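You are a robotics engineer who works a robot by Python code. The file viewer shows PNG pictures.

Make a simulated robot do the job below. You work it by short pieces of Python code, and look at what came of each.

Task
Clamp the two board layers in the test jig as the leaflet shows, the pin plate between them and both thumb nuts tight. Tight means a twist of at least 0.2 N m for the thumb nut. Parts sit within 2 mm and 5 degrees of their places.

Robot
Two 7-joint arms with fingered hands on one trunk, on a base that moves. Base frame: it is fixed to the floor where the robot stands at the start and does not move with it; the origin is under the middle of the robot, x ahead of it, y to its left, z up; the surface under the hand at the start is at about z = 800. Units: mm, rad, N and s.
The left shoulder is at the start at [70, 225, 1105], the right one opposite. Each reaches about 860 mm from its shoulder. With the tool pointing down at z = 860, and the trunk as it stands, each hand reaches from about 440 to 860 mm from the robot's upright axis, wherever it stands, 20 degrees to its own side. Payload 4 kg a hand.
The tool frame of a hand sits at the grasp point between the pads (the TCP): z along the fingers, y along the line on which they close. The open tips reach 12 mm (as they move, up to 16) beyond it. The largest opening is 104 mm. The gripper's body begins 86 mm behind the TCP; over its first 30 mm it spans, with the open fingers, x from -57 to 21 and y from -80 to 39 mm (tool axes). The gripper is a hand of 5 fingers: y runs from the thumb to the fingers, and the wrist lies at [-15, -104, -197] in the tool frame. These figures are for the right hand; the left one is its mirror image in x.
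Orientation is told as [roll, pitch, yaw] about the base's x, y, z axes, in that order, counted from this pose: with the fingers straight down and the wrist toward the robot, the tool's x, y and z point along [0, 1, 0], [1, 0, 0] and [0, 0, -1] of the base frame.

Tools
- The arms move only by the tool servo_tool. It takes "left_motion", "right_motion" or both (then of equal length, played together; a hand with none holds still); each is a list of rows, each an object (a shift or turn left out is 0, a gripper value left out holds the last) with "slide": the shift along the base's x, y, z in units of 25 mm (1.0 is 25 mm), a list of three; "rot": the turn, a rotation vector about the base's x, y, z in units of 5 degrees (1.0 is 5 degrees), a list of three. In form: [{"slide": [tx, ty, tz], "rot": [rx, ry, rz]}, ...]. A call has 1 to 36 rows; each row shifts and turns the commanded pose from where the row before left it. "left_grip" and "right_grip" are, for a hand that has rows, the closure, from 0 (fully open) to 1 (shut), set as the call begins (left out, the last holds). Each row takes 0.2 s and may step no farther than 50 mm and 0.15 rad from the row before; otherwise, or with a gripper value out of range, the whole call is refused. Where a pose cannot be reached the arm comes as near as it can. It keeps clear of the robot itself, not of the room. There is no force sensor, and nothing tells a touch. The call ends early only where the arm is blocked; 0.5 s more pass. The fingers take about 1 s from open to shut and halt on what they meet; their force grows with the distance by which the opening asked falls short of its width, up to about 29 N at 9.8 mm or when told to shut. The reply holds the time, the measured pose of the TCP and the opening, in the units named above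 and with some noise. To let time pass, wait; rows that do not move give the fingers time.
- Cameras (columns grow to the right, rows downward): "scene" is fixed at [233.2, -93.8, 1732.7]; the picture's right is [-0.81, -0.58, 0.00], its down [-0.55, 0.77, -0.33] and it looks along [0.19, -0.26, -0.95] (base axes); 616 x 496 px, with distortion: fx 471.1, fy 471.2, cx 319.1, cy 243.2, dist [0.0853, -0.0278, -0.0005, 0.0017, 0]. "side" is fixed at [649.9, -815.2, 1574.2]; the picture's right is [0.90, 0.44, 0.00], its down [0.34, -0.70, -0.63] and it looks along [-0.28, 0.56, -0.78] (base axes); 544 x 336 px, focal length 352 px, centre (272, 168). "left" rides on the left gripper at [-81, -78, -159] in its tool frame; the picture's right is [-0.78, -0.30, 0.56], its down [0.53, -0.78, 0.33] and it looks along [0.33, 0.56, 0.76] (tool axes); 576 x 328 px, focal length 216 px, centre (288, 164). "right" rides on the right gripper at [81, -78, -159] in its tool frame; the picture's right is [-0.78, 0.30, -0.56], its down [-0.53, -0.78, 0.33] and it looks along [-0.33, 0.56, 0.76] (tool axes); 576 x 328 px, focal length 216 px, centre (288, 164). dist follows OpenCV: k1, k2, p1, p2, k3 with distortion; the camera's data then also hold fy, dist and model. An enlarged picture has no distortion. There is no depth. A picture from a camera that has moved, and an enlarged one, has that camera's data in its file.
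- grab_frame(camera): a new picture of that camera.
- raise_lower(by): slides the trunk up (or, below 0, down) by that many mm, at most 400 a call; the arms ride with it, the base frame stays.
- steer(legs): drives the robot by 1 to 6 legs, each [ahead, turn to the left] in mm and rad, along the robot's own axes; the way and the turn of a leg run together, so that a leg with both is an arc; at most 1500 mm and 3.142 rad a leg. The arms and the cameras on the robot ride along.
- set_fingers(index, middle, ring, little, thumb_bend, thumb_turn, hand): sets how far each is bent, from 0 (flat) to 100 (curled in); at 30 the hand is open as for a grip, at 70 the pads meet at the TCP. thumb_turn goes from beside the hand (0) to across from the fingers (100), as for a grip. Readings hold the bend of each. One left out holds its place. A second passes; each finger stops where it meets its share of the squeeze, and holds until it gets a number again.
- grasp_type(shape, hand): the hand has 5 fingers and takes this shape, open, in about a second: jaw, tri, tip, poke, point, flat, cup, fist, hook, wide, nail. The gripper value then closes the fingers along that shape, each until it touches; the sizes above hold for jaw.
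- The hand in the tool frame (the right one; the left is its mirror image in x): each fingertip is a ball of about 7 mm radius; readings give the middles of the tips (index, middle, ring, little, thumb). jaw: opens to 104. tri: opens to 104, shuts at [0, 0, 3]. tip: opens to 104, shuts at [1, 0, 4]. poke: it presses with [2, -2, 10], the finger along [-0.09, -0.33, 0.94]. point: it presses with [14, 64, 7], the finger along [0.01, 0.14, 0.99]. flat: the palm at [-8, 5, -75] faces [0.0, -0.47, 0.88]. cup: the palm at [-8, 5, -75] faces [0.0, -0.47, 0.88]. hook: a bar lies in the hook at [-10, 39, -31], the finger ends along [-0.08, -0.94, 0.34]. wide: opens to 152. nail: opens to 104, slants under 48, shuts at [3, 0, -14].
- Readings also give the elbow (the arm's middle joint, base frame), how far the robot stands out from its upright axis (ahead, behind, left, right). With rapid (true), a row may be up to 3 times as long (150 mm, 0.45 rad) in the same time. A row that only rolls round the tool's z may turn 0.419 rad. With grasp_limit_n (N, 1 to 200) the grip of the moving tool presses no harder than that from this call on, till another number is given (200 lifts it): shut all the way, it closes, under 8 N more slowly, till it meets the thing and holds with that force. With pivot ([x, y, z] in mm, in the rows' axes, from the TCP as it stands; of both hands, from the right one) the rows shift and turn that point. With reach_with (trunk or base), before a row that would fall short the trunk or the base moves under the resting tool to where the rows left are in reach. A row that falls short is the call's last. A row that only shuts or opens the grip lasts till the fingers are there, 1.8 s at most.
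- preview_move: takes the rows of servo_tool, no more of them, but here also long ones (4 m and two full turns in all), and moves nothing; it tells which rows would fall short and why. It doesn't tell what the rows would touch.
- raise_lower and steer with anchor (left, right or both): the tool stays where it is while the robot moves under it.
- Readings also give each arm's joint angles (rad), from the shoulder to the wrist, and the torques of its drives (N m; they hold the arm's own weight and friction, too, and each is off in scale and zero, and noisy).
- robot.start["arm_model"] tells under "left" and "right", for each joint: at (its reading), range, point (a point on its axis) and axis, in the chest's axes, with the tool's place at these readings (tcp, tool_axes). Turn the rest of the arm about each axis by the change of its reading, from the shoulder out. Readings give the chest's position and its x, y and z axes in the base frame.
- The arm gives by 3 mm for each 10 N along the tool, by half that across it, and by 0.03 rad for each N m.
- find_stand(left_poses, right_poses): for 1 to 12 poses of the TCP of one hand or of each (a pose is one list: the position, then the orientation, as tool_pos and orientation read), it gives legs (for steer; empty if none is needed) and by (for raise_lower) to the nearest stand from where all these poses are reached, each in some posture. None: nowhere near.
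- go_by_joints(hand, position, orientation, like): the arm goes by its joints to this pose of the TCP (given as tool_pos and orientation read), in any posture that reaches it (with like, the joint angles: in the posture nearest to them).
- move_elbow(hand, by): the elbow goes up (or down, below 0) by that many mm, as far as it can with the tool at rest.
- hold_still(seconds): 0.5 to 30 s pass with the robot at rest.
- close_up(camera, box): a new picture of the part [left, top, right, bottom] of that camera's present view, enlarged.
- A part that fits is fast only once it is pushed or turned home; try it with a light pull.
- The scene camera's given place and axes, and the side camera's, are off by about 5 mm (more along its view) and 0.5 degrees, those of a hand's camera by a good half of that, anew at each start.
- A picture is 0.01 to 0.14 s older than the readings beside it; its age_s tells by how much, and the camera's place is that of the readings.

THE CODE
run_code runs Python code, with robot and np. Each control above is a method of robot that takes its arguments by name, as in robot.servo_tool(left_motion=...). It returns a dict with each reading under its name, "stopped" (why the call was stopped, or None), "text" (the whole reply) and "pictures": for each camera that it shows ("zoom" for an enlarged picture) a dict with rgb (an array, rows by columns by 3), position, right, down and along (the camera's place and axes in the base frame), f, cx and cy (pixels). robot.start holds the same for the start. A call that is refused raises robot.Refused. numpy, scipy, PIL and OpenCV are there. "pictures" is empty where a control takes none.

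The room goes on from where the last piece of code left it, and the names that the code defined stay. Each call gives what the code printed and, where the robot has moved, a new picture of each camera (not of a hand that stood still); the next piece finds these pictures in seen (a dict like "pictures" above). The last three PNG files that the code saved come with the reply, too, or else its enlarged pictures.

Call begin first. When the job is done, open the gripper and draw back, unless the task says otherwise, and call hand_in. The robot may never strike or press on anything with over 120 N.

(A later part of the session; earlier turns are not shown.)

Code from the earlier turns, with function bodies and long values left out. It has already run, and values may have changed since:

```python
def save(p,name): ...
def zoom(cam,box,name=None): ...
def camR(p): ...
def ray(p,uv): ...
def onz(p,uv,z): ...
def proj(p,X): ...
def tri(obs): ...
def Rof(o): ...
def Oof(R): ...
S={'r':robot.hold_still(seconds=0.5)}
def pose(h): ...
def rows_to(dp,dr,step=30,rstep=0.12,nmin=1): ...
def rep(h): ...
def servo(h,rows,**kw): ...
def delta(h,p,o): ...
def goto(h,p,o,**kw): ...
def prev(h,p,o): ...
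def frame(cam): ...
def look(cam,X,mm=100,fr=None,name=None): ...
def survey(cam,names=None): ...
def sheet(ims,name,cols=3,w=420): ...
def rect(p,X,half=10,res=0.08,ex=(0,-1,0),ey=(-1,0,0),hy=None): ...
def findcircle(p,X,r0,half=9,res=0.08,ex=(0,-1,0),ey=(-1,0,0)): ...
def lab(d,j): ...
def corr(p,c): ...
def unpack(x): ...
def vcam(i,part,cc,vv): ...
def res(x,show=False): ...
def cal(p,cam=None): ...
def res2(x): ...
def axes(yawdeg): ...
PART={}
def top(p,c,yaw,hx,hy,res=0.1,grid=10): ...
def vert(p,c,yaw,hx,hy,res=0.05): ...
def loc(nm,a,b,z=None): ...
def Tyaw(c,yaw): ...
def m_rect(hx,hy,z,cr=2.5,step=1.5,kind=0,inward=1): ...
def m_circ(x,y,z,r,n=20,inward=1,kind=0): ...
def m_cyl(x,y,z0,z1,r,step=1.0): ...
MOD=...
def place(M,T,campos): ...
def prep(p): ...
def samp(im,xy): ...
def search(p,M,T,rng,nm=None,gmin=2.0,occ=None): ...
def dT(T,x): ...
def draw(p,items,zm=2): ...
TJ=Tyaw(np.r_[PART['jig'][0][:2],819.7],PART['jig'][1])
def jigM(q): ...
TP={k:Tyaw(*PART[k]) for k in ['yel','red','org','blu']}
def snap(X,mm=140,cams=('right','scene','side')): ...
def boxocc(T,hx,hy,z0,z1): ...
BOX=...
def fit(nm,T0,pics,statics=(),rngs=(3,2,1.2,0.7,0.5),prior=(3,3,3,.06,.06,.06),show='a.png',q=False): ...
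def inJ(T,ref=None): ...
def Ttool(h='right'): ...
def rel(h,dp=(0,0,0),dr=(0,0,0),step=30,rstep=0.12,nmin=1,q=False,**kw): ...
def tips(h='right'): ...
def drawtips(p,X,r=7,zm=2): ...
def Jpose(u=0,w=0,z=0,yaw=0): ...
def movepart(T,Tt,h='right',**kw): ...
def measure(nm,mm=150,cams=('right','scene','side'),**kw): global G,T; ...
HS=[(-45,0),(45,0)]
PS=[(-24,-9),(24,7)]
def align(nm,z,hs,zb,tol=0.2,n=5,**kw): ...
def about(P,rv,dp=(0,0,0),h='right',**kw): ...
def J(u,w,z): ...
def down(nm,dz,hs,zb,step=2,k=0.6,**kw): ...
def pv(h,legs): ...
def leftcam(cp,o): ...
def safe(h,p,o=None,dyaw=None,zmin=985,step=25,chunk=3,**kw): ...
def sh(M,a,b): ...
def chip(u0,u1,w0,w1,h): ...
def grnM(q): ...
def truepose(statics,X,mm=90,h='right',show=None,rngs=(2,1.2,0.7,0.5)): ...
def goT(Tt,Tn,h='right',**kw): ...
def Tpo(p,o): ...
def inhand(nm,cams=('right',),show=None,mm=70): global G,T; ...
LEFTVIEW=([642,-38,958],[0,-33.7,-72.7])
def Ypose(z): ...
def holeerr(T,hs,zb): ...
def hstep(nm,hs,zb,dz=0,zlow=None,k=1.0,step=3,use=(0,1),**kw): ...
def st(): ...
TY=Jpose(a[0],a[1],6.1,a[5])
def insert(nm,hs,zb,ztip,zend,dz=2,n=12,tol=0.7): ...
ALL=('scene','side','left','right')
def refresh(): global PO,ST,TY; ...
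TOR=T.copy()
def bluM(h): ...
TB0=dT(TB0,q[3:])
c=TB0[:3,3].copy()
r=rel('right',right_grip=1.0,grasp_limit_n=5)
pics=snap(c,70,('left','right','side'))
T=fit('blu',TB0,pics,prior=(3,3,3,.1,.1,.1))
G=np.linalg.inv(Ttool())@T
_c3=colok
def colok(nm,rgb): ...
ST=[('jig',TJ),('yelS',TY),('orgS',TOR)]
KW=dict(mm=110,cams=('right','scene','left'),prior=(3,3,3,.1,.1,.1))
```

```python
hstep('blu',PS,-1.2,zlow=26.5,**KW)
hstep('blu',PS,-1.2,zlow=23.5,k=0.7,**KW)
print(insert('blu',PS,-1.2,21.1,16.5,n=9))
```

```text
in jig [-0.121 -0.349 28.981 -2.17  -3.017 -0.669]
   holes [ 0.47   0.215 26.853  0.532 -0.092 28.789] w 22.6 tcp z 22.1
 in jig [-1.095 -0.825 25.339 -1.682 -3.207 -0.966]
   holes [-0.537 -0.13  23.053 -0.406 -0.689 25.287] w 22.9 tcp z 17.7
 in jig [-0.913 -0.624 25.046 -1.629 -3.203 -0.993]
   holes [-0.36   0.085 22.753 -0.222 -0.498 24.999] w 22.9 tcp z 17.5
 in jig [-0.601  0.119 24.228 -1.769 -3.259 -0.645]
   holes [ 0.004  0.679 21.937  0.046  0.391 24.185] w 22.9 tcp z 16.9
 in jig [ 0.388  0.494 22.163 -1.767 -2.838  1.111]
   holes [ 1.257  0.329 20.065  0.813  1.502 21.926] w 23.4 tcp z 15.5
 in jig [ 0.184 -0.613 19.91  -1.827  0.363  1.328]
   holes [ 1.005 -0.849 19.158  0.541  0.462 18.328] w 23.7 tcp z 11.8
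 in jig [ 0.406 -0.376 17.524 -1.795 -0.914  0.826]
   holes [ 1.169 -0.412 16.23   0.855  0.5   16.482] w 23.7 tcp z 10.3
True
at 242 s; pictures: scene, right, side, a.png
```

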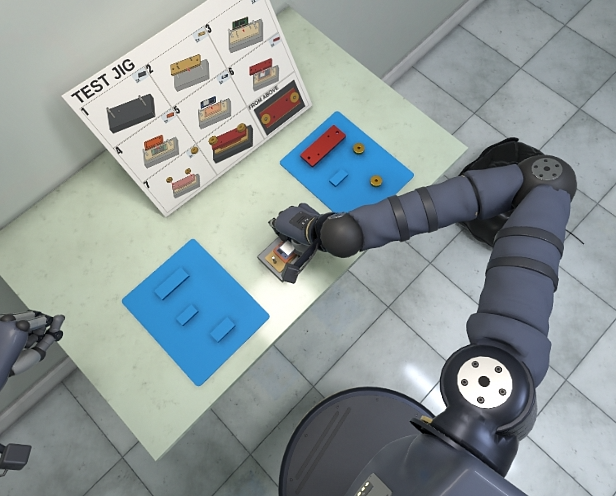

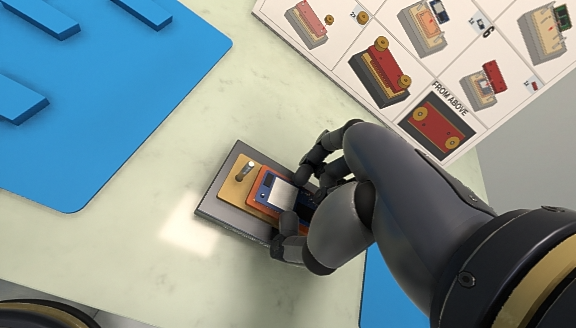

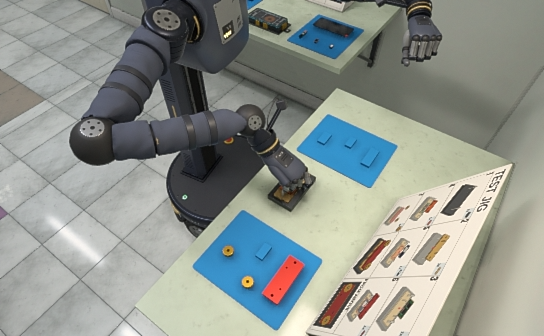

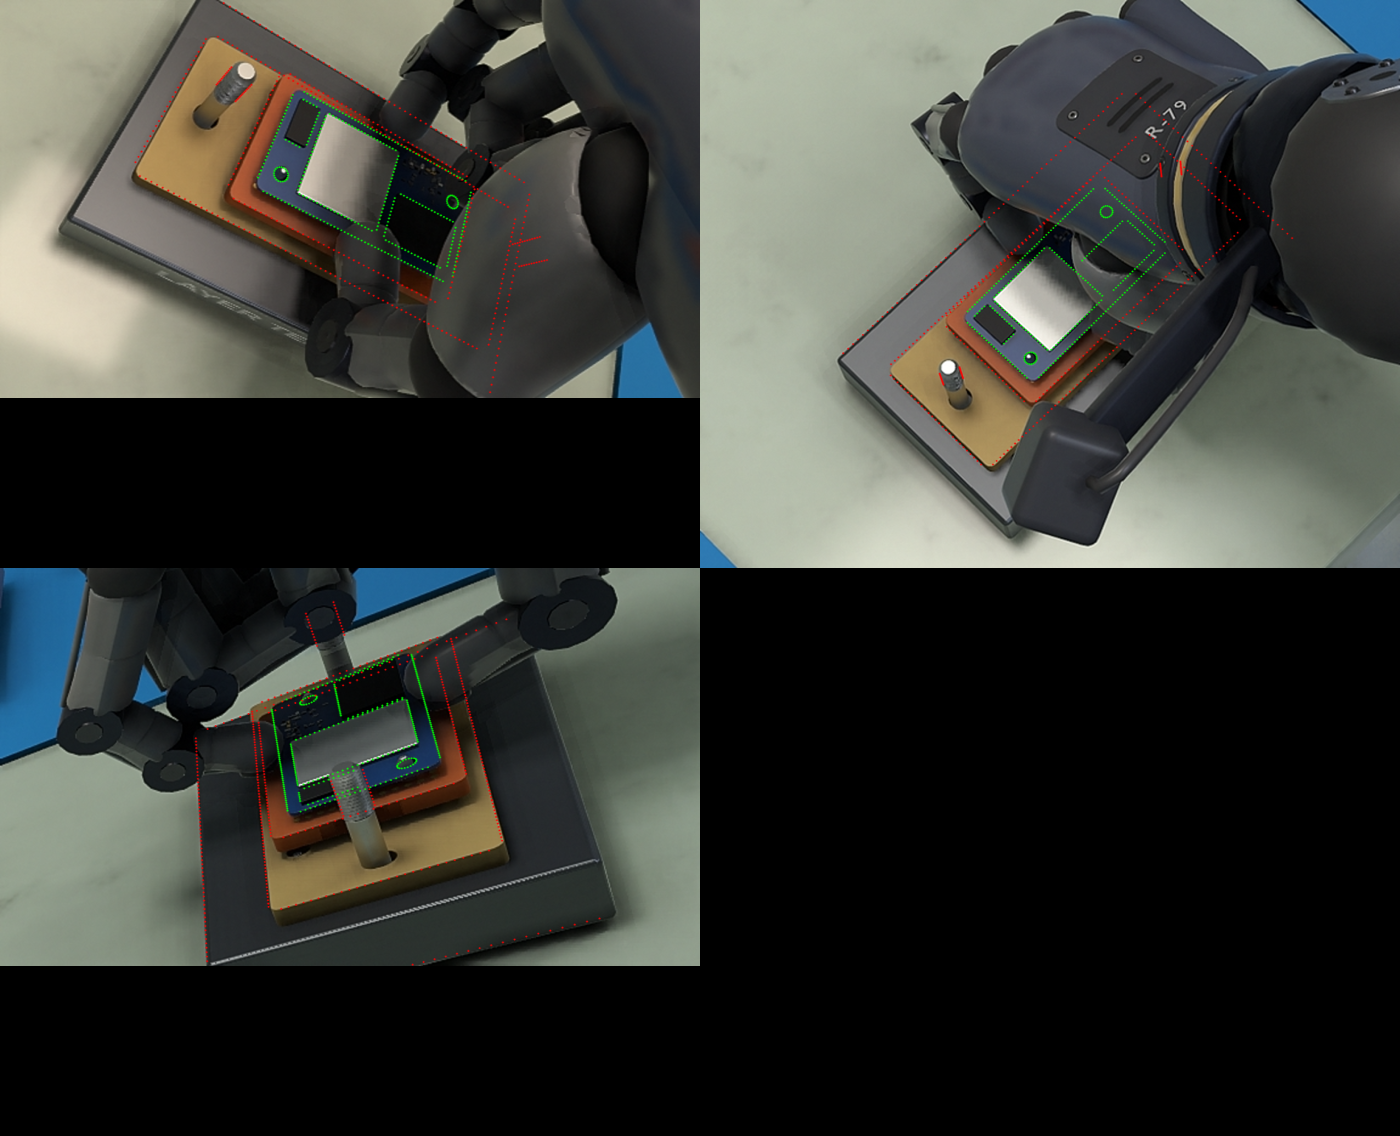

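```python
rel('right',[0,0,-0.8],q=True)
r=rel('right',right_grip=0.66,nmin=2)
rel('right',[0,0,60],step=12)
goto('right',[440,-430,920],[0,0,-9.5])
safe('left',*LEFTVIEW,zmin=975,chunk=2,step=15)
refresh()
TOR=fit('orgS',TOR,snap(J(0,0,10),110,ALL),ST,show=None,rngs=(1.5,1,0.6,0.4)) if BOX.setdefault('orgS',BOX['org']) else None;print('orange',inJ(TOR))
T=fit('blu',Ypose(15),snap(J(0,0,10),110,ALL),ST);print(inJ(T))
sheet(snap(J(0,0,12),75,('left','right')),'b.png',cols=2,w=700)
```

```text
right [462.3, -306.3, 830.5] [ 5.56  0.23 -9.45] w 35.2 q [1.121, 1.386, -1.379, 2.253, 0.773, -1.07, 1.264] stop None t 243.7
   meas-cmd [-1.905  1.64   3.485] [ 0.299 -0.247  0.144]
right [462.5, -306.1, 889.2] [ 5.56  0.23 -9.45] w 35.2 q [1.225, 1.407, -1.274, 2.288, 0.962, -1.192, 1.176] stop None t 245.2
   meas-cmd [-1.705  1.84   2.185] [ 0.299 -0.247  0.144]
right [439.6, -430.0, 919.3] [ 0.17  0.29 -9.45] w 35.2 q [1.227, 1.693, -1.208, 2.169, 1.194, -1.066, 0.759] stop None t 246.7
   meas-cmd [-2.105  1.84   1.485] [0.518 0.022 0.208]
left [640.4, -37.5, 957.5] [  0.06 -33.75 -72.59] w 0.2 q [1.143, 0.394, -0.955, 1.304, 1.798, -0.827, -0.759] stop None t 250.3
  elbows [[350, 378, 1014], [353, 366, 1005], [350, 351, 996], [357, 332, 984]]
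 fit scene:146/188(0.04) scene*:134/141(0.05) side:151/158(0.04) side*:132/154(0.04) left:187/187(0.04) left*:148/210(0.06) right:159/186(0.03) right*:164/168(0.02)
 sd [0.016 0.027 0.041 0.049 0.105 0.025] cam shifts [('left', array([ 0.14, -0.68,  0.22])), ('right', array([-0.17,  0.38, -0.73]))]
yellow [-0.018 -0.621  6.032 -0.27   0.09  -0.061]
 fit scene:93/128(0.06) scene*:135/141(0.05) scene*:142/142(0.04) side:83/113(0.06) side*:131/154(0.04) side*:108/119(0.07) left:108/108(0.02) left*:142/187(0.04) left*:187/187(0.03) right:127/128(0.01) right*:150/153(0.03) right*:139/139(0.02)
 sd [0.018 0.028 0.047 0.087 0.153 0.047] cam shifts [('left', array([ 0.18, -0.33, -0.25])), ('right', array([-0.25,  0.5 , -0.6 ]))]
orange [ 0.206 -0.521 13.682 -0.298 -0.024 -0.08 ]
 fit scene:214/358(0.09) scene*:135/141(0.05) scene*:145/188(0.06) side:255/374(0.08) side*:131/154(0.04) side*:144/157(0.07) left:243/304(0.04) left*:144/188(0.04) left*:182/187(0.03) right:277/369(0.09) right*:151/153(0.03) right*:186/186(0.03)
 sd [0.013 0.019 0.029 0.07  0.14  0.037] cam shifts [('left', array([ 0.16, -0.39, -0.07])), ('right', array([-0.22,  0.65, -0.62]))]
[-0.319 -0.887 14.875 -0.176 -0.075 -0.013]
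at 250 s; pictures: scene, right, left, side, a.png, b.png
```

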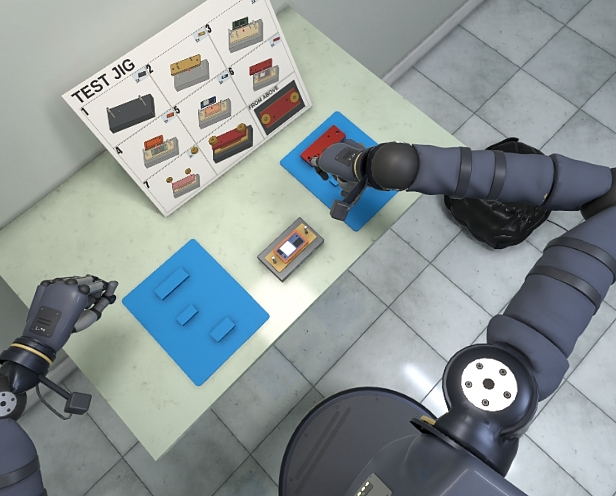

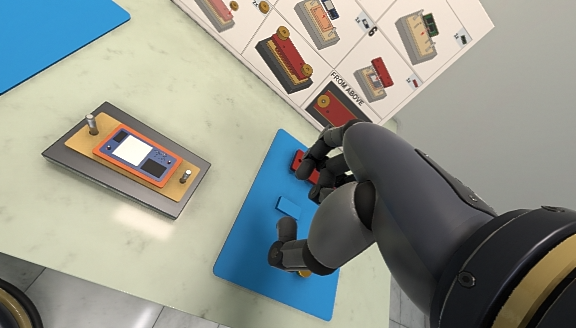

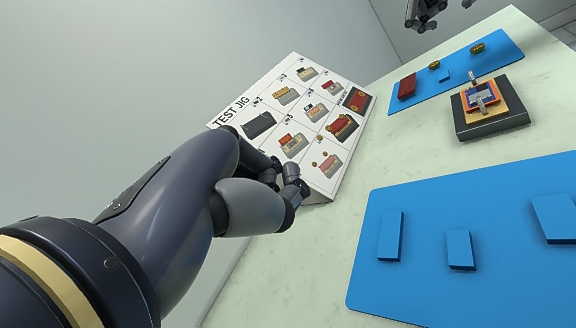

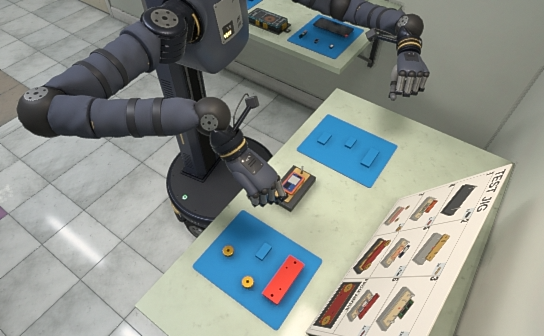

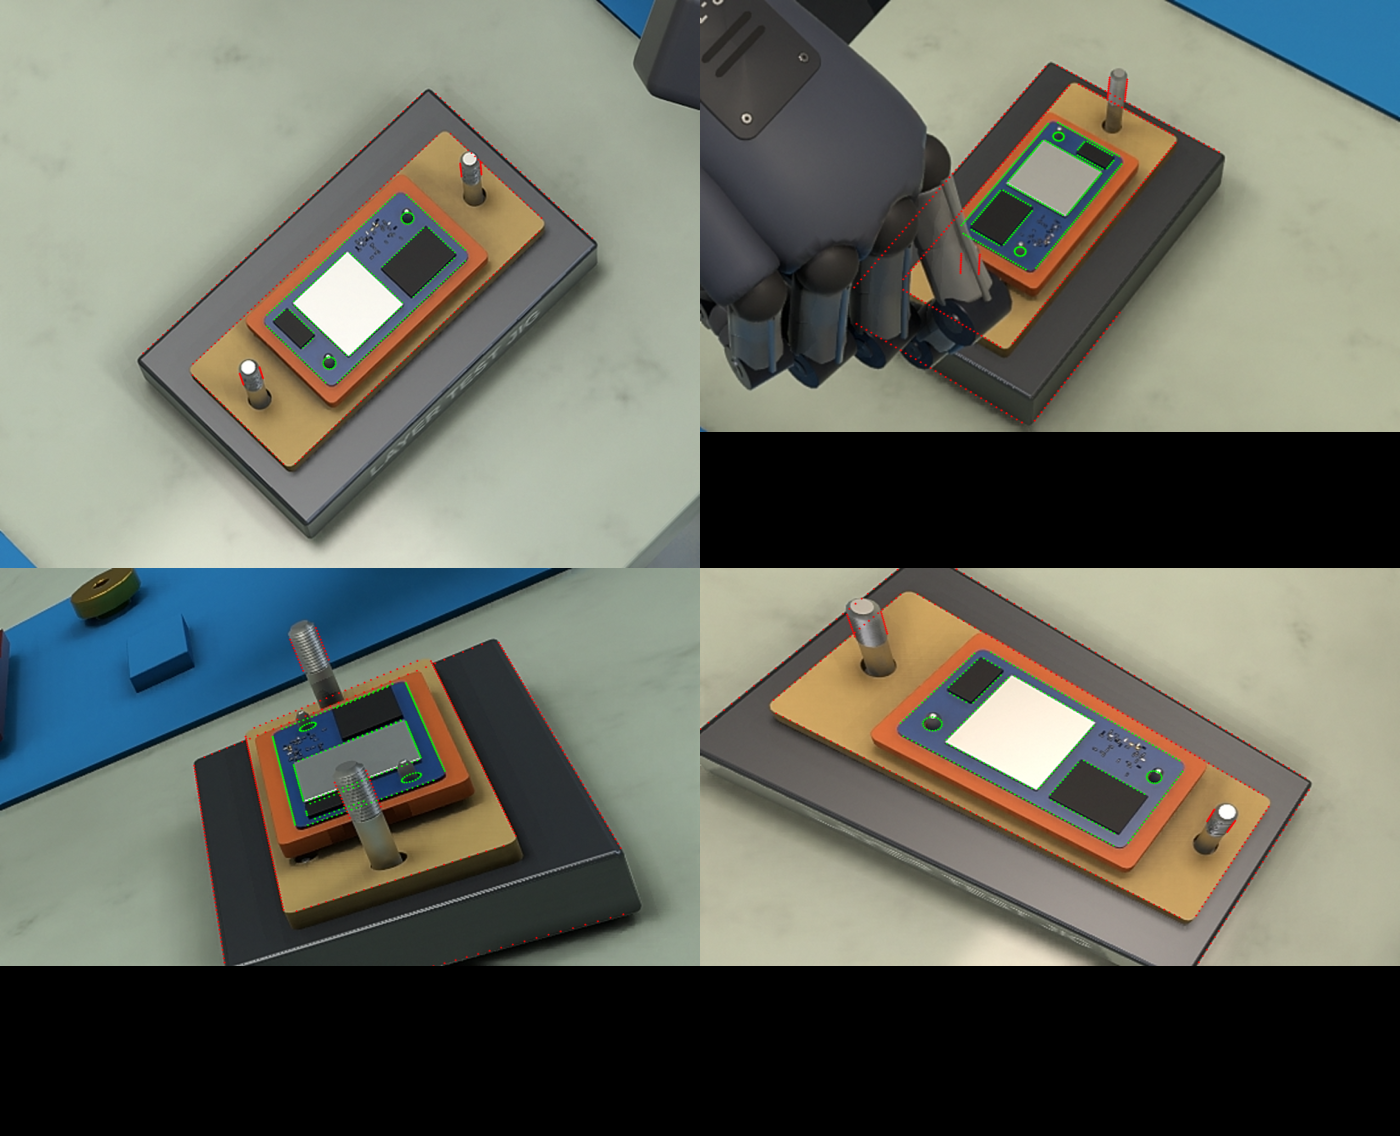

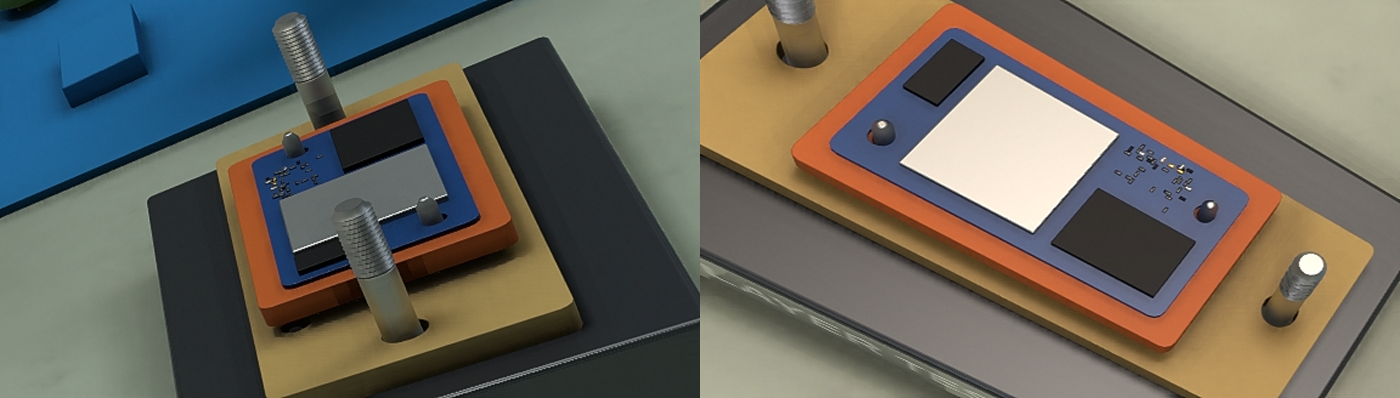

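```python
TBL=T.copy();ST=[('jig',TJ),('yelS',TY),('orgS',TOR)]
S['r']=robot.grasp_type(shape='tri',hand='right')
c,y=PART['red'];print(c,y)
rel('right',right_grip=0.43,q=True,nmin=2)
if safe('right',[c[0],c[1],890],[0,0,y],chunk=3):
    safe('right',[c[0],c[1],838],[0,0,y],step=15)
    SG=[('red',TP['red'])];Tt=truepose(SG,c,110)
    pc=(TP['red']@[0,0.9,0,1])[:3]
    for z in [824,818.6]:
        goT(Tt,Tpo([pc[0],pc[1],z],[0,0,y]),step=5,q=True,nmin=2);Tt=truepose(SG,c,110,show='a.png')
    print(pc)
```

```text
[ 547.081 -542.429  818.785] -9.46496140438783
right [548.6, -543.2, 889.9] [-0.11  0.17 -9.17] w 59.5 q [1.216, 1.431, -1.227, 1.531, 1.333, -0.942, 0.314] stop None t 256.4
  elbows [[73, -554, 1109], [102, -556, 1103], [133, -547, 1091]]
right [546.4, -542.8, 837.2] [ 0.11 -0.34 -9.91] w 59.5 q [1.114, 1.422, -1.271, 1.525, 1.286, -0.796, 0.379] stop None t 258.2
  elbows [[133, -548, 1086], [133, -549, 1083]]
  true [ 546.267 -542.456  837.853] [ 0.141 -0.404 -9.957] read [ 546.4 -542.8  837.2]
  true [ 546.582 -542.051  825.123] [-0.149  0.07  -9.473] read [ 546.6 -541.8  825. ]
  true [ 550.449 -543.849  819.658] [-0.198  0.067 -9.38 ] read [ 550.2 -543.   819.7]
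[ 547.969 -542.577  818.785]
at 260 s; pictures: scene, right, side, a.png
```

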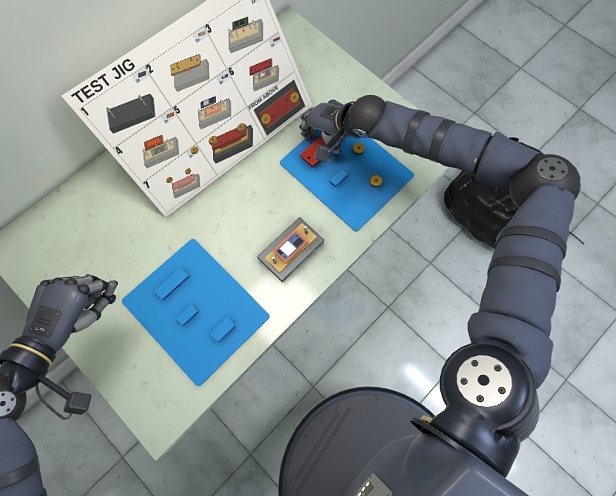

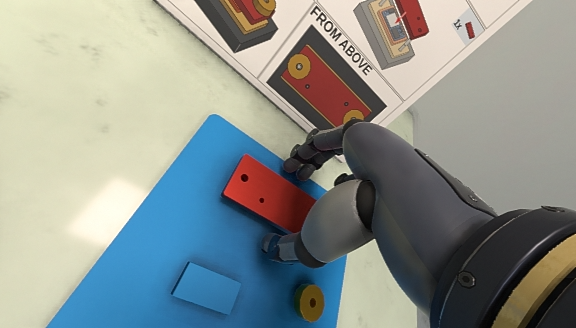

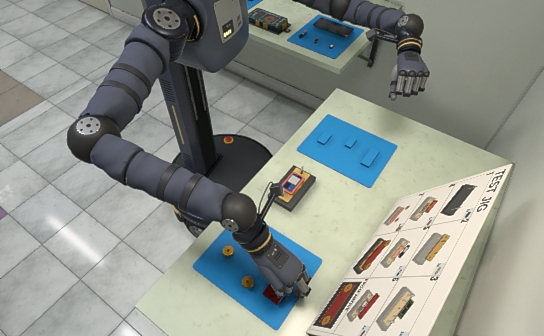

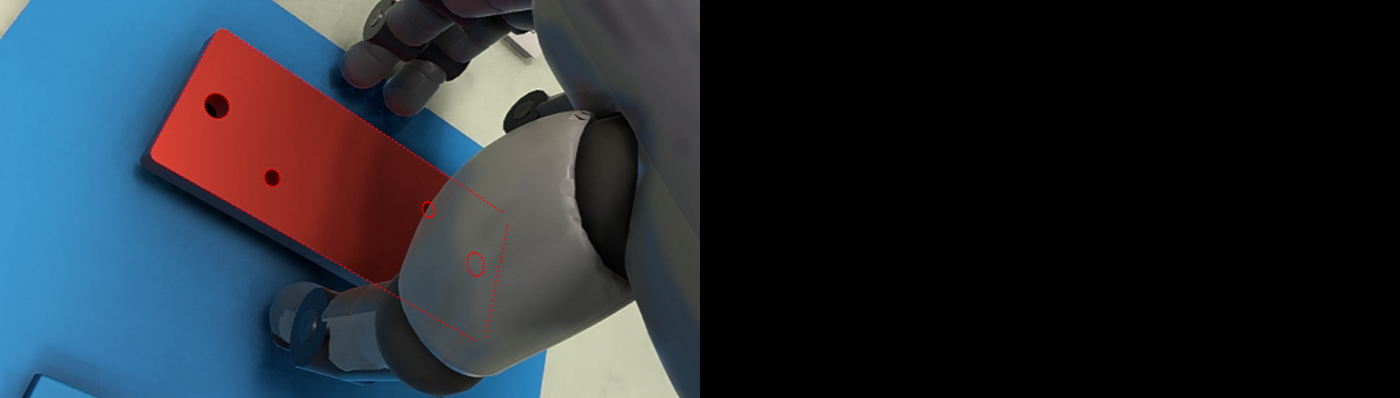

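```python
goT(Tt,Tpo([pc[0],pc[1],818.8],[0,0,y]),step=5,q=True,nmin=2);Tt=truepose(SG,c,110)
r=rel('right',right_grip=1.0,grasp_limit_n=10);print(r['right_fingertips'])
G=np.linalg.inv(Ttool())@TP['red']
rel('right',[0,0,24],step=8,q=True)
inhand('red',('right','scene','side','left'),show='b.png',mm=110)
if abs(S['r']['right_width']-36)<5:
    rel('right',[0,0,48],step=15,q=True)
    movepart(Ttool()@G,Jpose(z=72),step=25);print(S['r']['right_elbow'])
    movepart(Ttool()@G,Jpose(z=54),step=8)
    KW=dict(mm=130,cams=('right','scene','left','side'),prior=(3,3,3,.1,.1,.1))
    measure('red',**KW);print(holeerr(T,HS,-8).ravel())
```

```text
true [ 545.805 -540.946  817.302] [ 0.188 -0.51  -9.566] read [ 546.1 -541.5  817.9]
right [546.1, -540.5, 816.7] [ 0.23 -0.34 -9.4 ] w 33.5 q [1.077, 1.408, -1.285, 1.506, 1.279, -0.742, 0.375] stop None t 262.4
   meas-cmd [-1.475  2.671  1.519] [ 0.297 -0.387  0.162]
[[8.3, 23.3, 4.5], [-9.4, 23.2, 4.4], [-25.3, -7.1, -60.4], [-35.7, -9.1, -65.8], [0.4, -27.0, 3.4]]
  G [-0.69  -1.467 -0.347] [-0.656  0.799  0.434] w 33.3 [8.3, 23.3, 4.5] [0.4, -27.0, 3.4]
right [465.3, -304.4, 891.7] [-0.86 -0.34 -9.97] w 33.3 q [1.189, 1.318, -1.225, 2.3, 0.88, -1.361, 1.183] stop None t 267.5
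   meas-cmd [-0.934  1.193  2.759] [ 0.286 -0.065  0.101]
[168.4, -540.6, 1078.0]
right [465.0, -304.0, 872.1] [-0.92 -0.97 -9.91] w 33.3 q [1.141, 1.321, -1.25, 2.3, 0.81, -1.318, 1.213] stop None t 268.5
   meas-cmd [-0.493  2.114  1.498] [ 0.113 -0.355  0.092]
 fit right:86/148(0.12) right*:0/6(0.80) right*:73/77(0.05) right*:26/30(0.02) scene:123/129(0.08) scene*:5/5(0.02) scene*:18/20(0.10) scene*:4/20(0.37) left:223/268(0.06) left*:120/155(0.06) left*:110/116(0.05) left*:53/63(0.03) side:122/142(0.08) side*:78/82(0.05) side*:47/68(0.11) side*:5/21(0.20)
 sd [0.025 0.034 0.042 0.066 0.156 0.031] cam shifts [('left', array([-0.14, -0.23,  0.38])), ('right', array([ 1.52, -0.21, -3.4 ]))]
 in jig [-0.423 -0.286 54.97   0.342  0.096 -0.068]
[-0.437 -0.186 47.046 -0.437 -0.292 46.894]
at 268 s; pictures: scene, right, side, b.png, a.png
```

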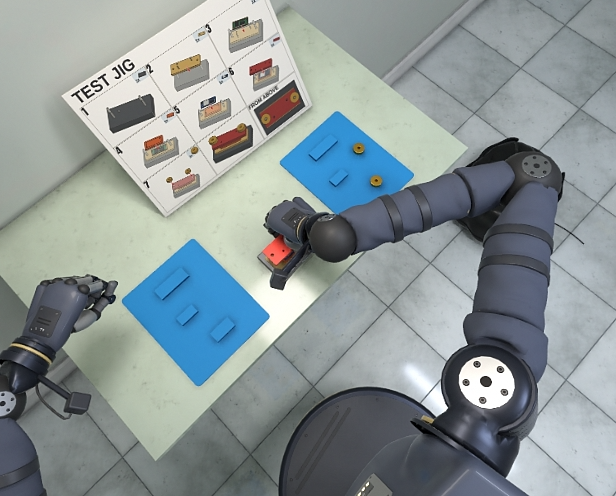

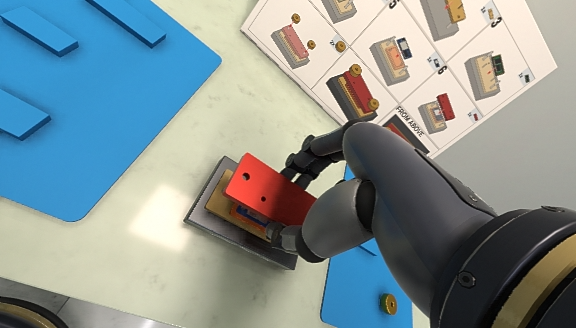

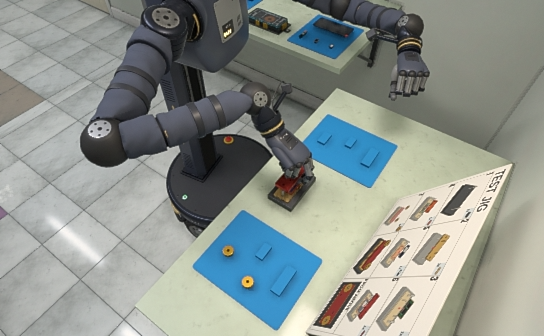

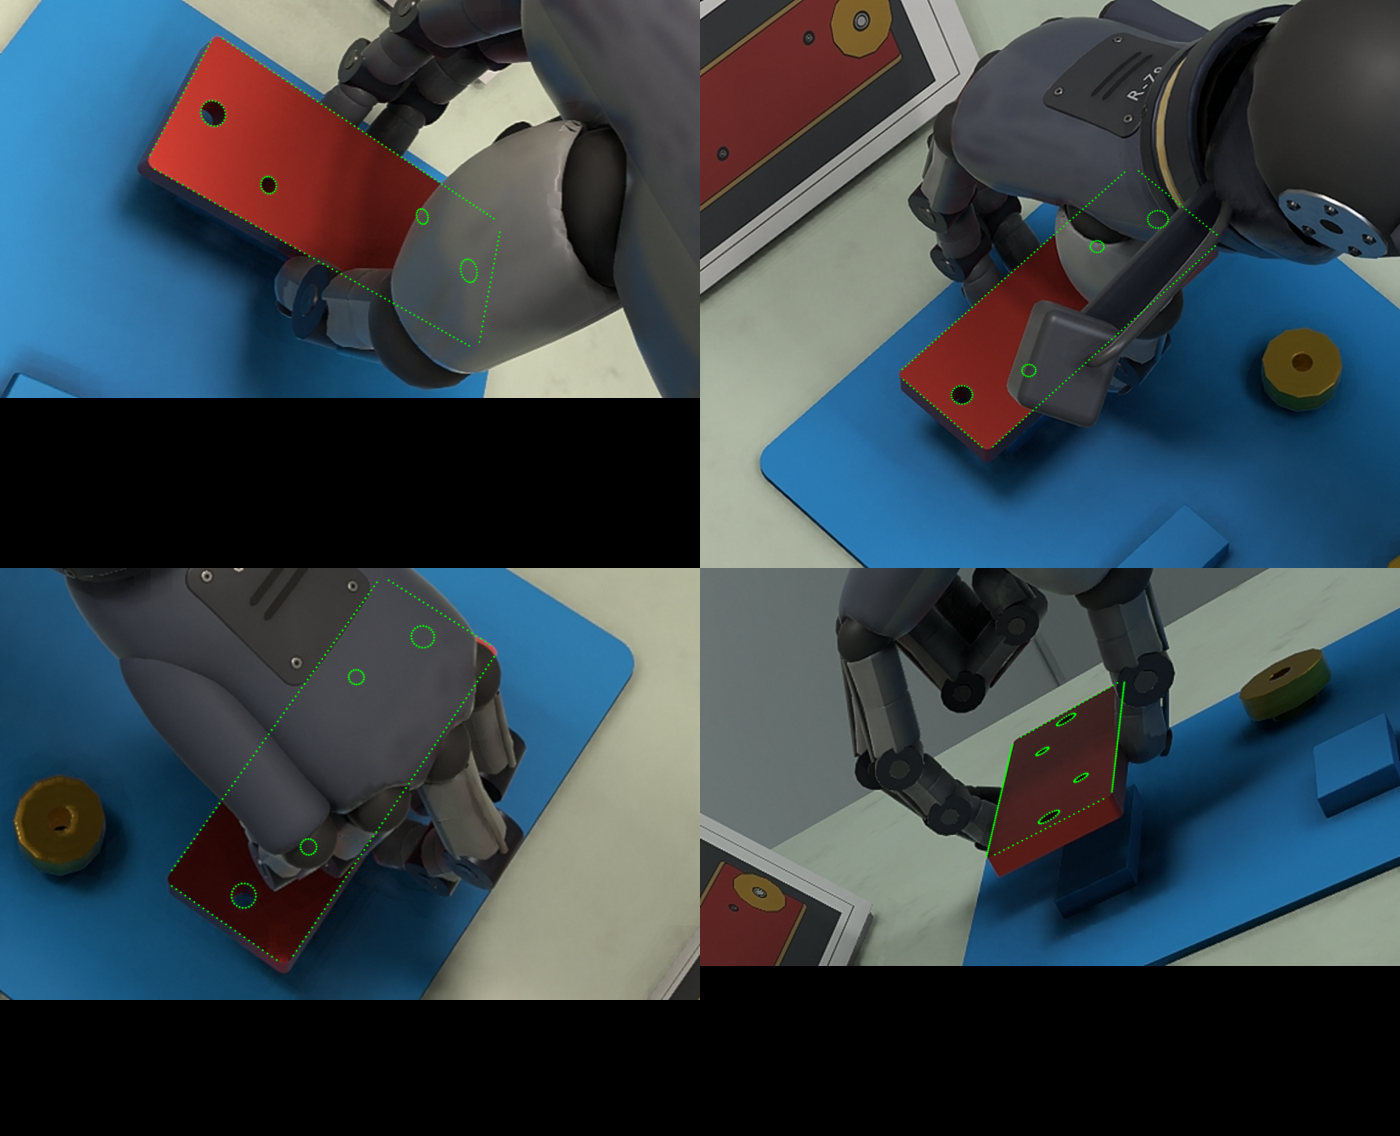

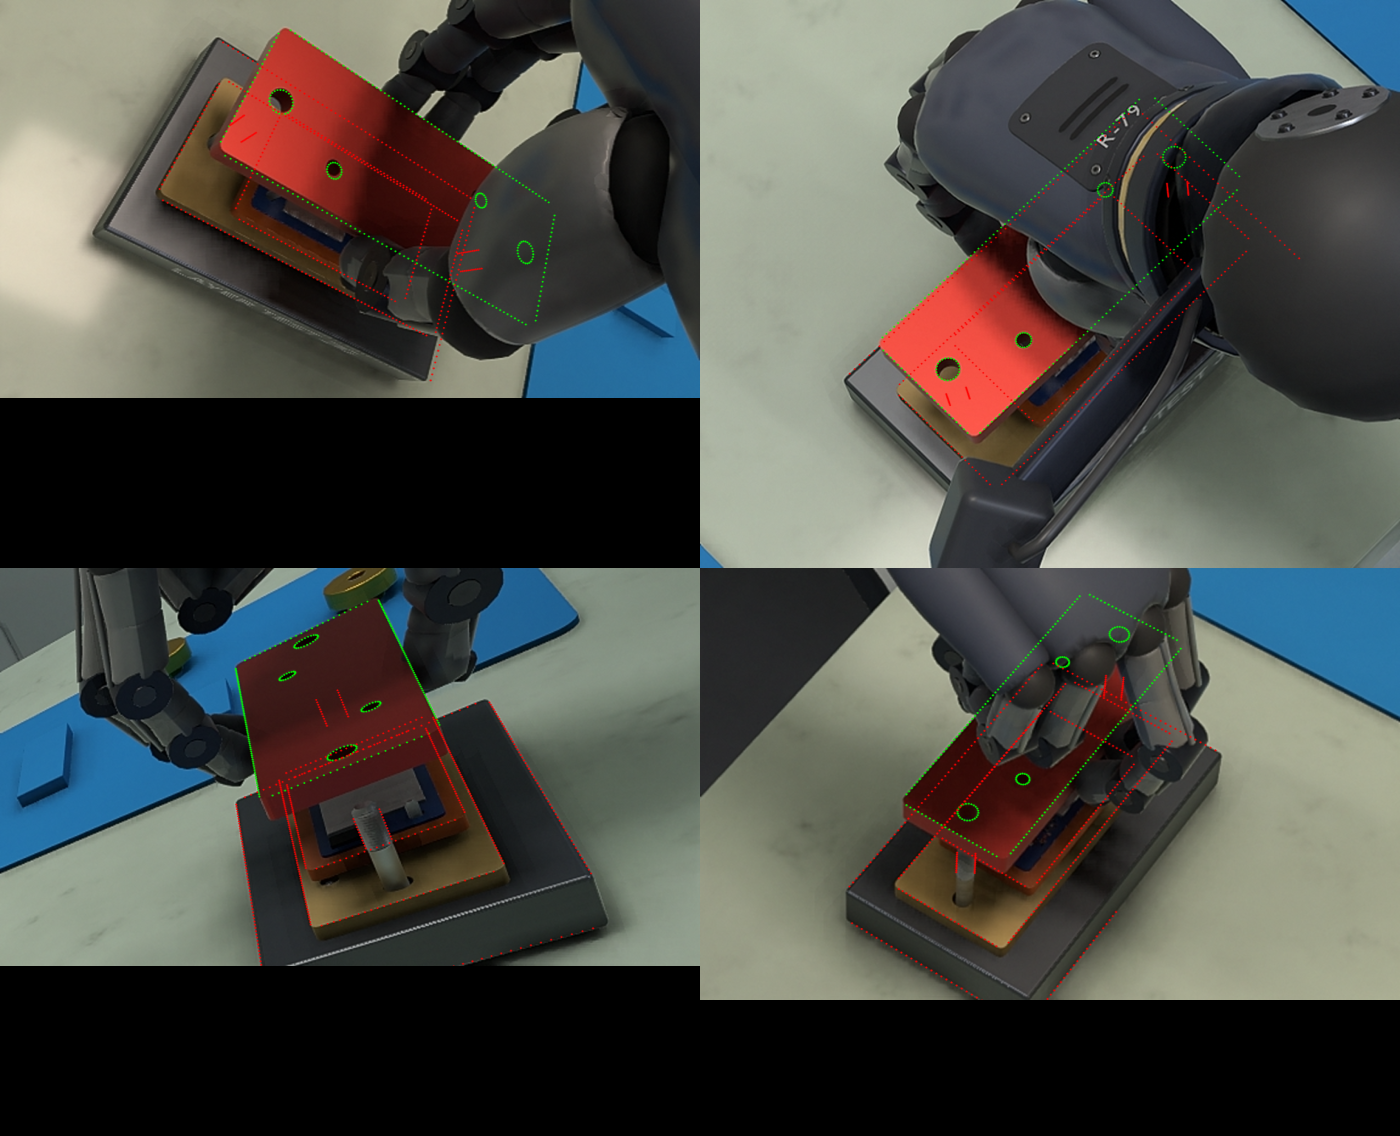

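```python
KW=dict(mm=130,cams=('right','scene','left','side'),prior=(3,3,3,.1,.1,.1),rngs=(2.2,1.5,1,0.6,0.4))
hstep('red',HS,-8,zlow=42,**KW)
hstep('red',HS,-8,zlow=38.5,k=0.7,**KW)
measure('red',**KW);print(holeerr(T,HS,-8).ravel())
```

```text
in jig [-1.047  0.976 50.417  0.54   0.088 -0.086]
   holes [-1.059  1.118 42.486 -1.06   0.984 42.348] w 33.3 tcp z 48.5
 in jig [-0.16  -0.831 46.577  0.492  0.063 -0.086]
   holes [-0.169 -0.695 38.627 -0.169 -0.83  38.528] w 33.3 tcp z 44.6
 fit right:82/113(0.05) right*:0/6(0.53) right*:66/69(0.04) right*:22/25(0.02) scene:125/128(0.04) scene*:25/25(0.01) scene*:28/42(0.09) scene*:8/20(0.18) left:224/267(0.04) left*:125/156(0.04) left*:89/96(0.06) left*:32/38(0.03) side:122/138(0.06) side*:68/74(0.07) side*:39/64(0.14) side*:4/22(0.21)
 sd [0.024 0.035 0.044 0.068 0.149 0.03 ] cam shifts [('left', array([ 0.99, -1.06, -0.41])), ('right', array([ 1.12, -1.22, -2.25]))]
 in jig [-0.163 -0.826 46.584  0.497  0.06  -0.083]
[-0.171 -0.692 38.631 -0.171 -0.822 38.537]
at 270 s; pictures: scene, right, side, a.png
```

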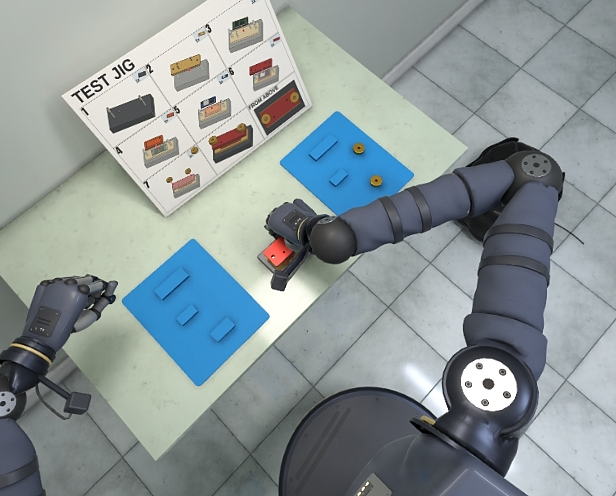

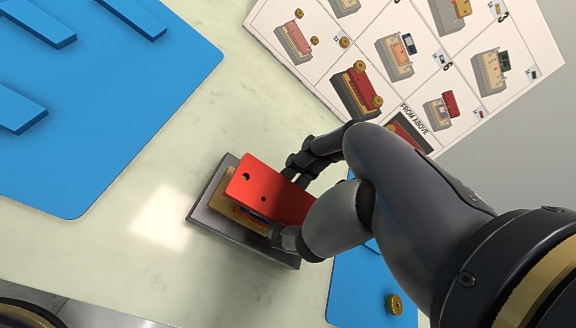

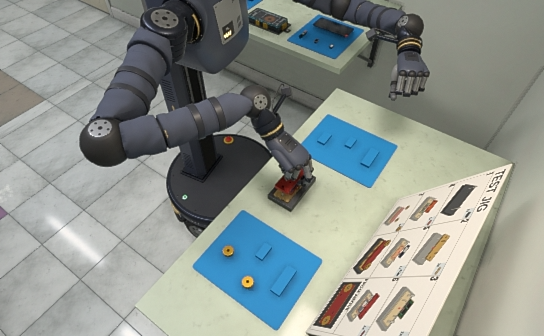

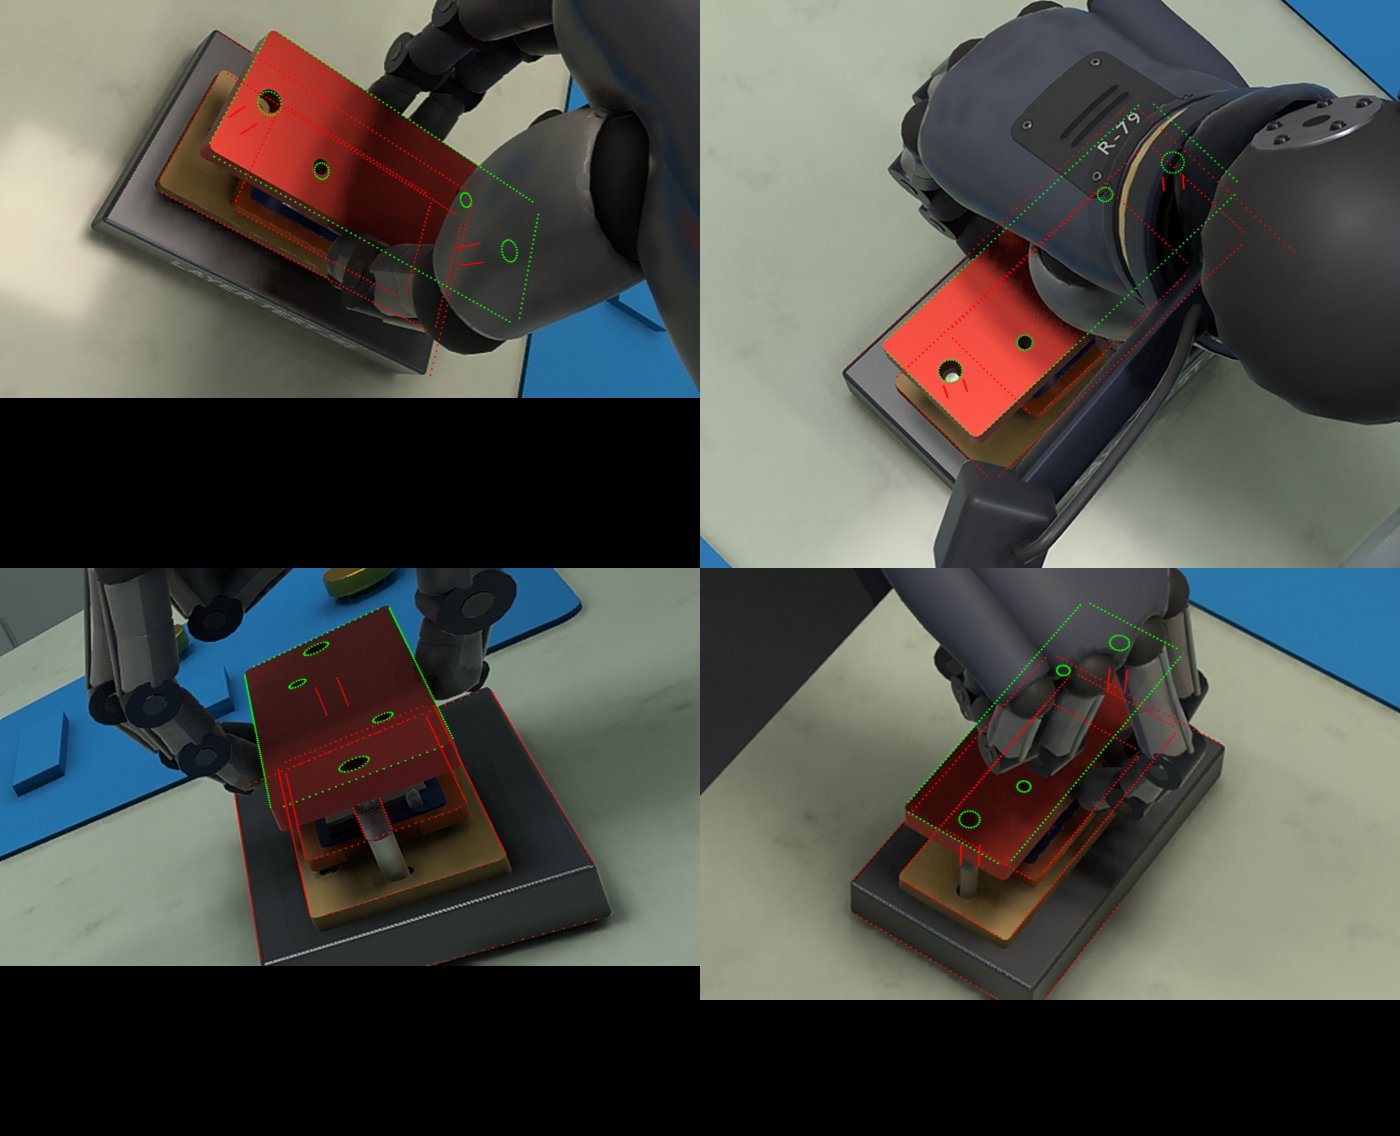

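```python
KW=dict(mm=130,cams=('scene','left','side'),prior=(3,3,3,.1,.1,.1),rngs=(2.5,1.5,1,0.6,0.4))
def insert(nm,hs,zb,ztip,zend,dz=2,n=12,tol=0.6,k=0.45):
    for i in range(n):
        e=holeerr(T,hs,zb);lat=np.linalg.norm(e[:,:2],axis=1).max();zl=e[:,2].min();zh=e[:,2].max()
        if zh<zend+0.8: return True
        if zh-zl>3.5: print('tilted');return False
        if zl>ztip-0.3 and zl<ztip+3 and lat>tol: d=min(0,ztip+1.5-zl) if zl>ztip+0.7 else 0.7
        else: d=-min(dz if zh>ztip-3 else 2*dz,zh-zend)
        hstep(nm,hs,zb,dz=d,k=k if zh>ztip-1.5 else 0.3,**KW)
    return False
print(insert('red',HS,-8,36.1,24,n=12))
```

```text
in jig [ 1.045  0.053 45.038  0.456  0.008 -0.065]
   holes [ 1.044  0.167 37.045  1.044  0.066 37.032] w 33.3 tcp z 43.6
 in jig [ 1.118 -0.314 44.939  0.425  0.032 -0.068]
   holes [ 1.114 -0.201 36.964  1.114 -0.308 36.914] w 33.3 tcp z 43.6
 in jig [ 0.159 -0.166 44.796  0.417  0.072 -0.1  ]
   holes [ 0.149 -0.029 36.853  0.149 -0.186 36.739] w 33.3 tcp z 43.5
 in jig [ 0.445 -0.273 43.102  0.466 -0.034 -0.04 ]
   holes [ 0.45  -0.177 35.076  0.45  -0.24  35.129] w 33.3 tcp z 41.1
 in jig [ 0.276  0.308 41.584  0.346  0.025 -0.04 ]
   holes [ 0.272  0.388 33.603  0.272  0.326 33.564] w 33.3 tcp z 38.5
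 in jig [ 0.125 -0.14  39.509  0.139  0.062  0.377]
   holes [ 0.117 -0.416 31.557  0.115  0.176 31.461] w 33.3 tcp z 38.3
 in jig [-0.178 -0.28  35.276  0.173  0.061  0.406]
   holes [-0.185 -0.575 27.324 -0.188  0.062 27.229] w 33.3 tcp z 32.7
 in jig [-0.032 -0.02  32.672  0.54  -1.281 -0.617]
   holes [ 0.161  0.544 23.671  0.133 -0.435 25.678] w 34.0 tcp z 29.6
 in jig [-0.252 -0.039 30.764  0.574 -1.443 -0.605]
   holes [-0.034  0.521 21.636 -0.067 -0.441 23.898] w 33.6 tcp z 29.1
True
at 276 s; pictures: scene, right, side, a.png
```

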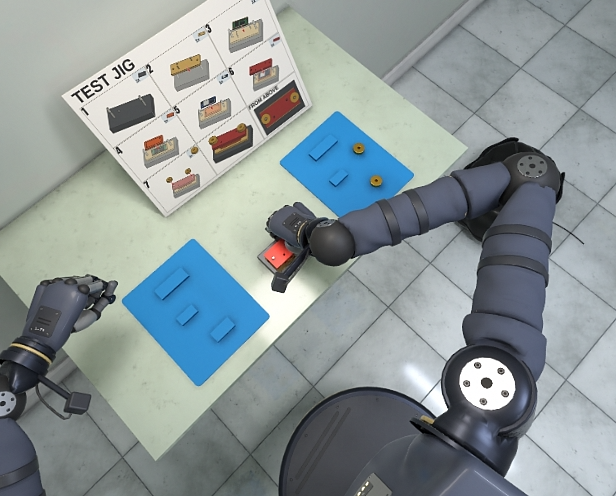

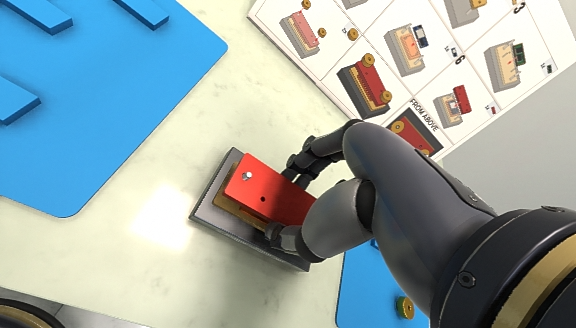

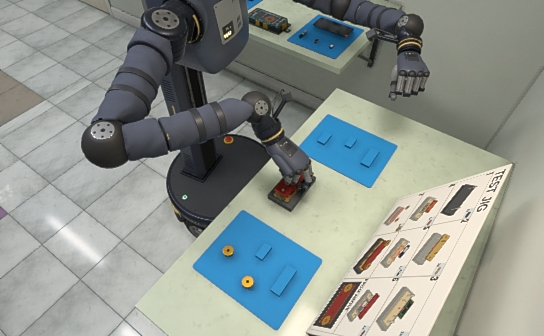

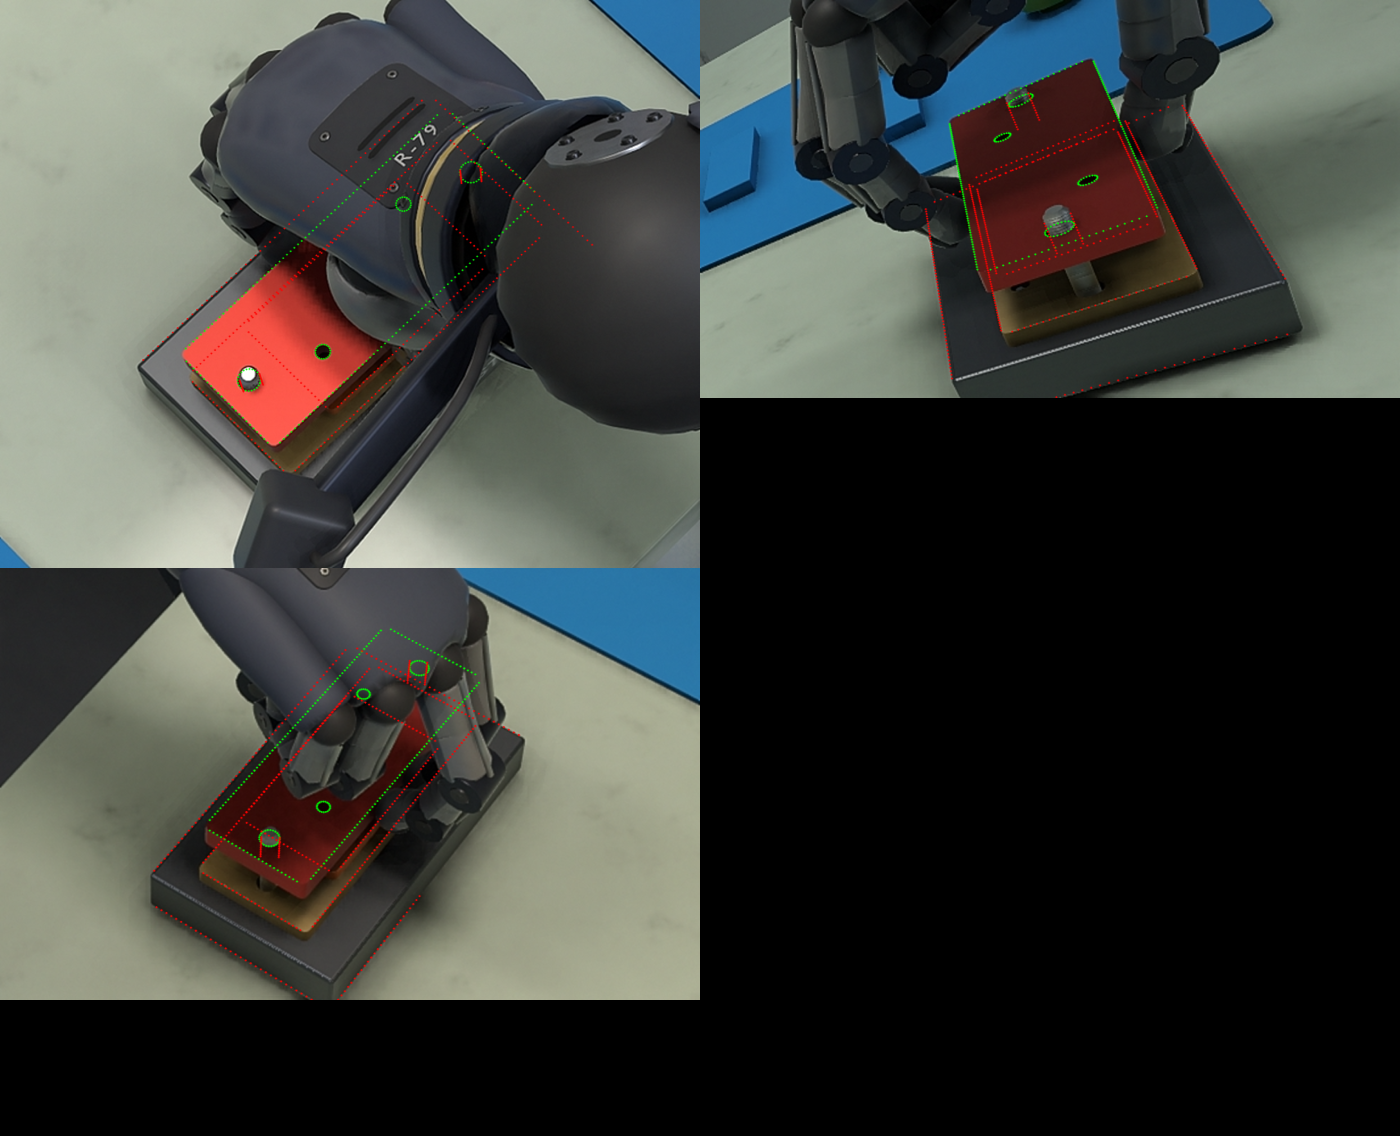

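```python
rel('right',TJ[:3,:3]@[0,-0.4,-2.5],TJ[:3,:3]@np.radians([0,0.7,0.4]),q=True,nmin=2);measure('red',q=True,**KW);print(holeerr(T,HS,-8).ravel())
rel('right',[0,0,-2.5],q=True,nmin=2);measure('red',q=True,**KW);print(holeerr(T,HS,-8).ravel(),S['r']['right_joint torques'])
```

```text
in jig [ 0.212 -0.557 28.3    0.468  0.384  0.099]
[ 0.159 -0.571 20.602  0.157 -0.412 19.999]
 in jig [ 0.558 -0.463 26.837  0.491  0.179  0.289]
[ 0.534 -0.622 18.977  0.532 -0.167 18.698] [8.4, 3.59, 7.18, 1.67, -0.49, 0.1, -0.03]
at 278 s; pictures: scene, right, side, a.png
```

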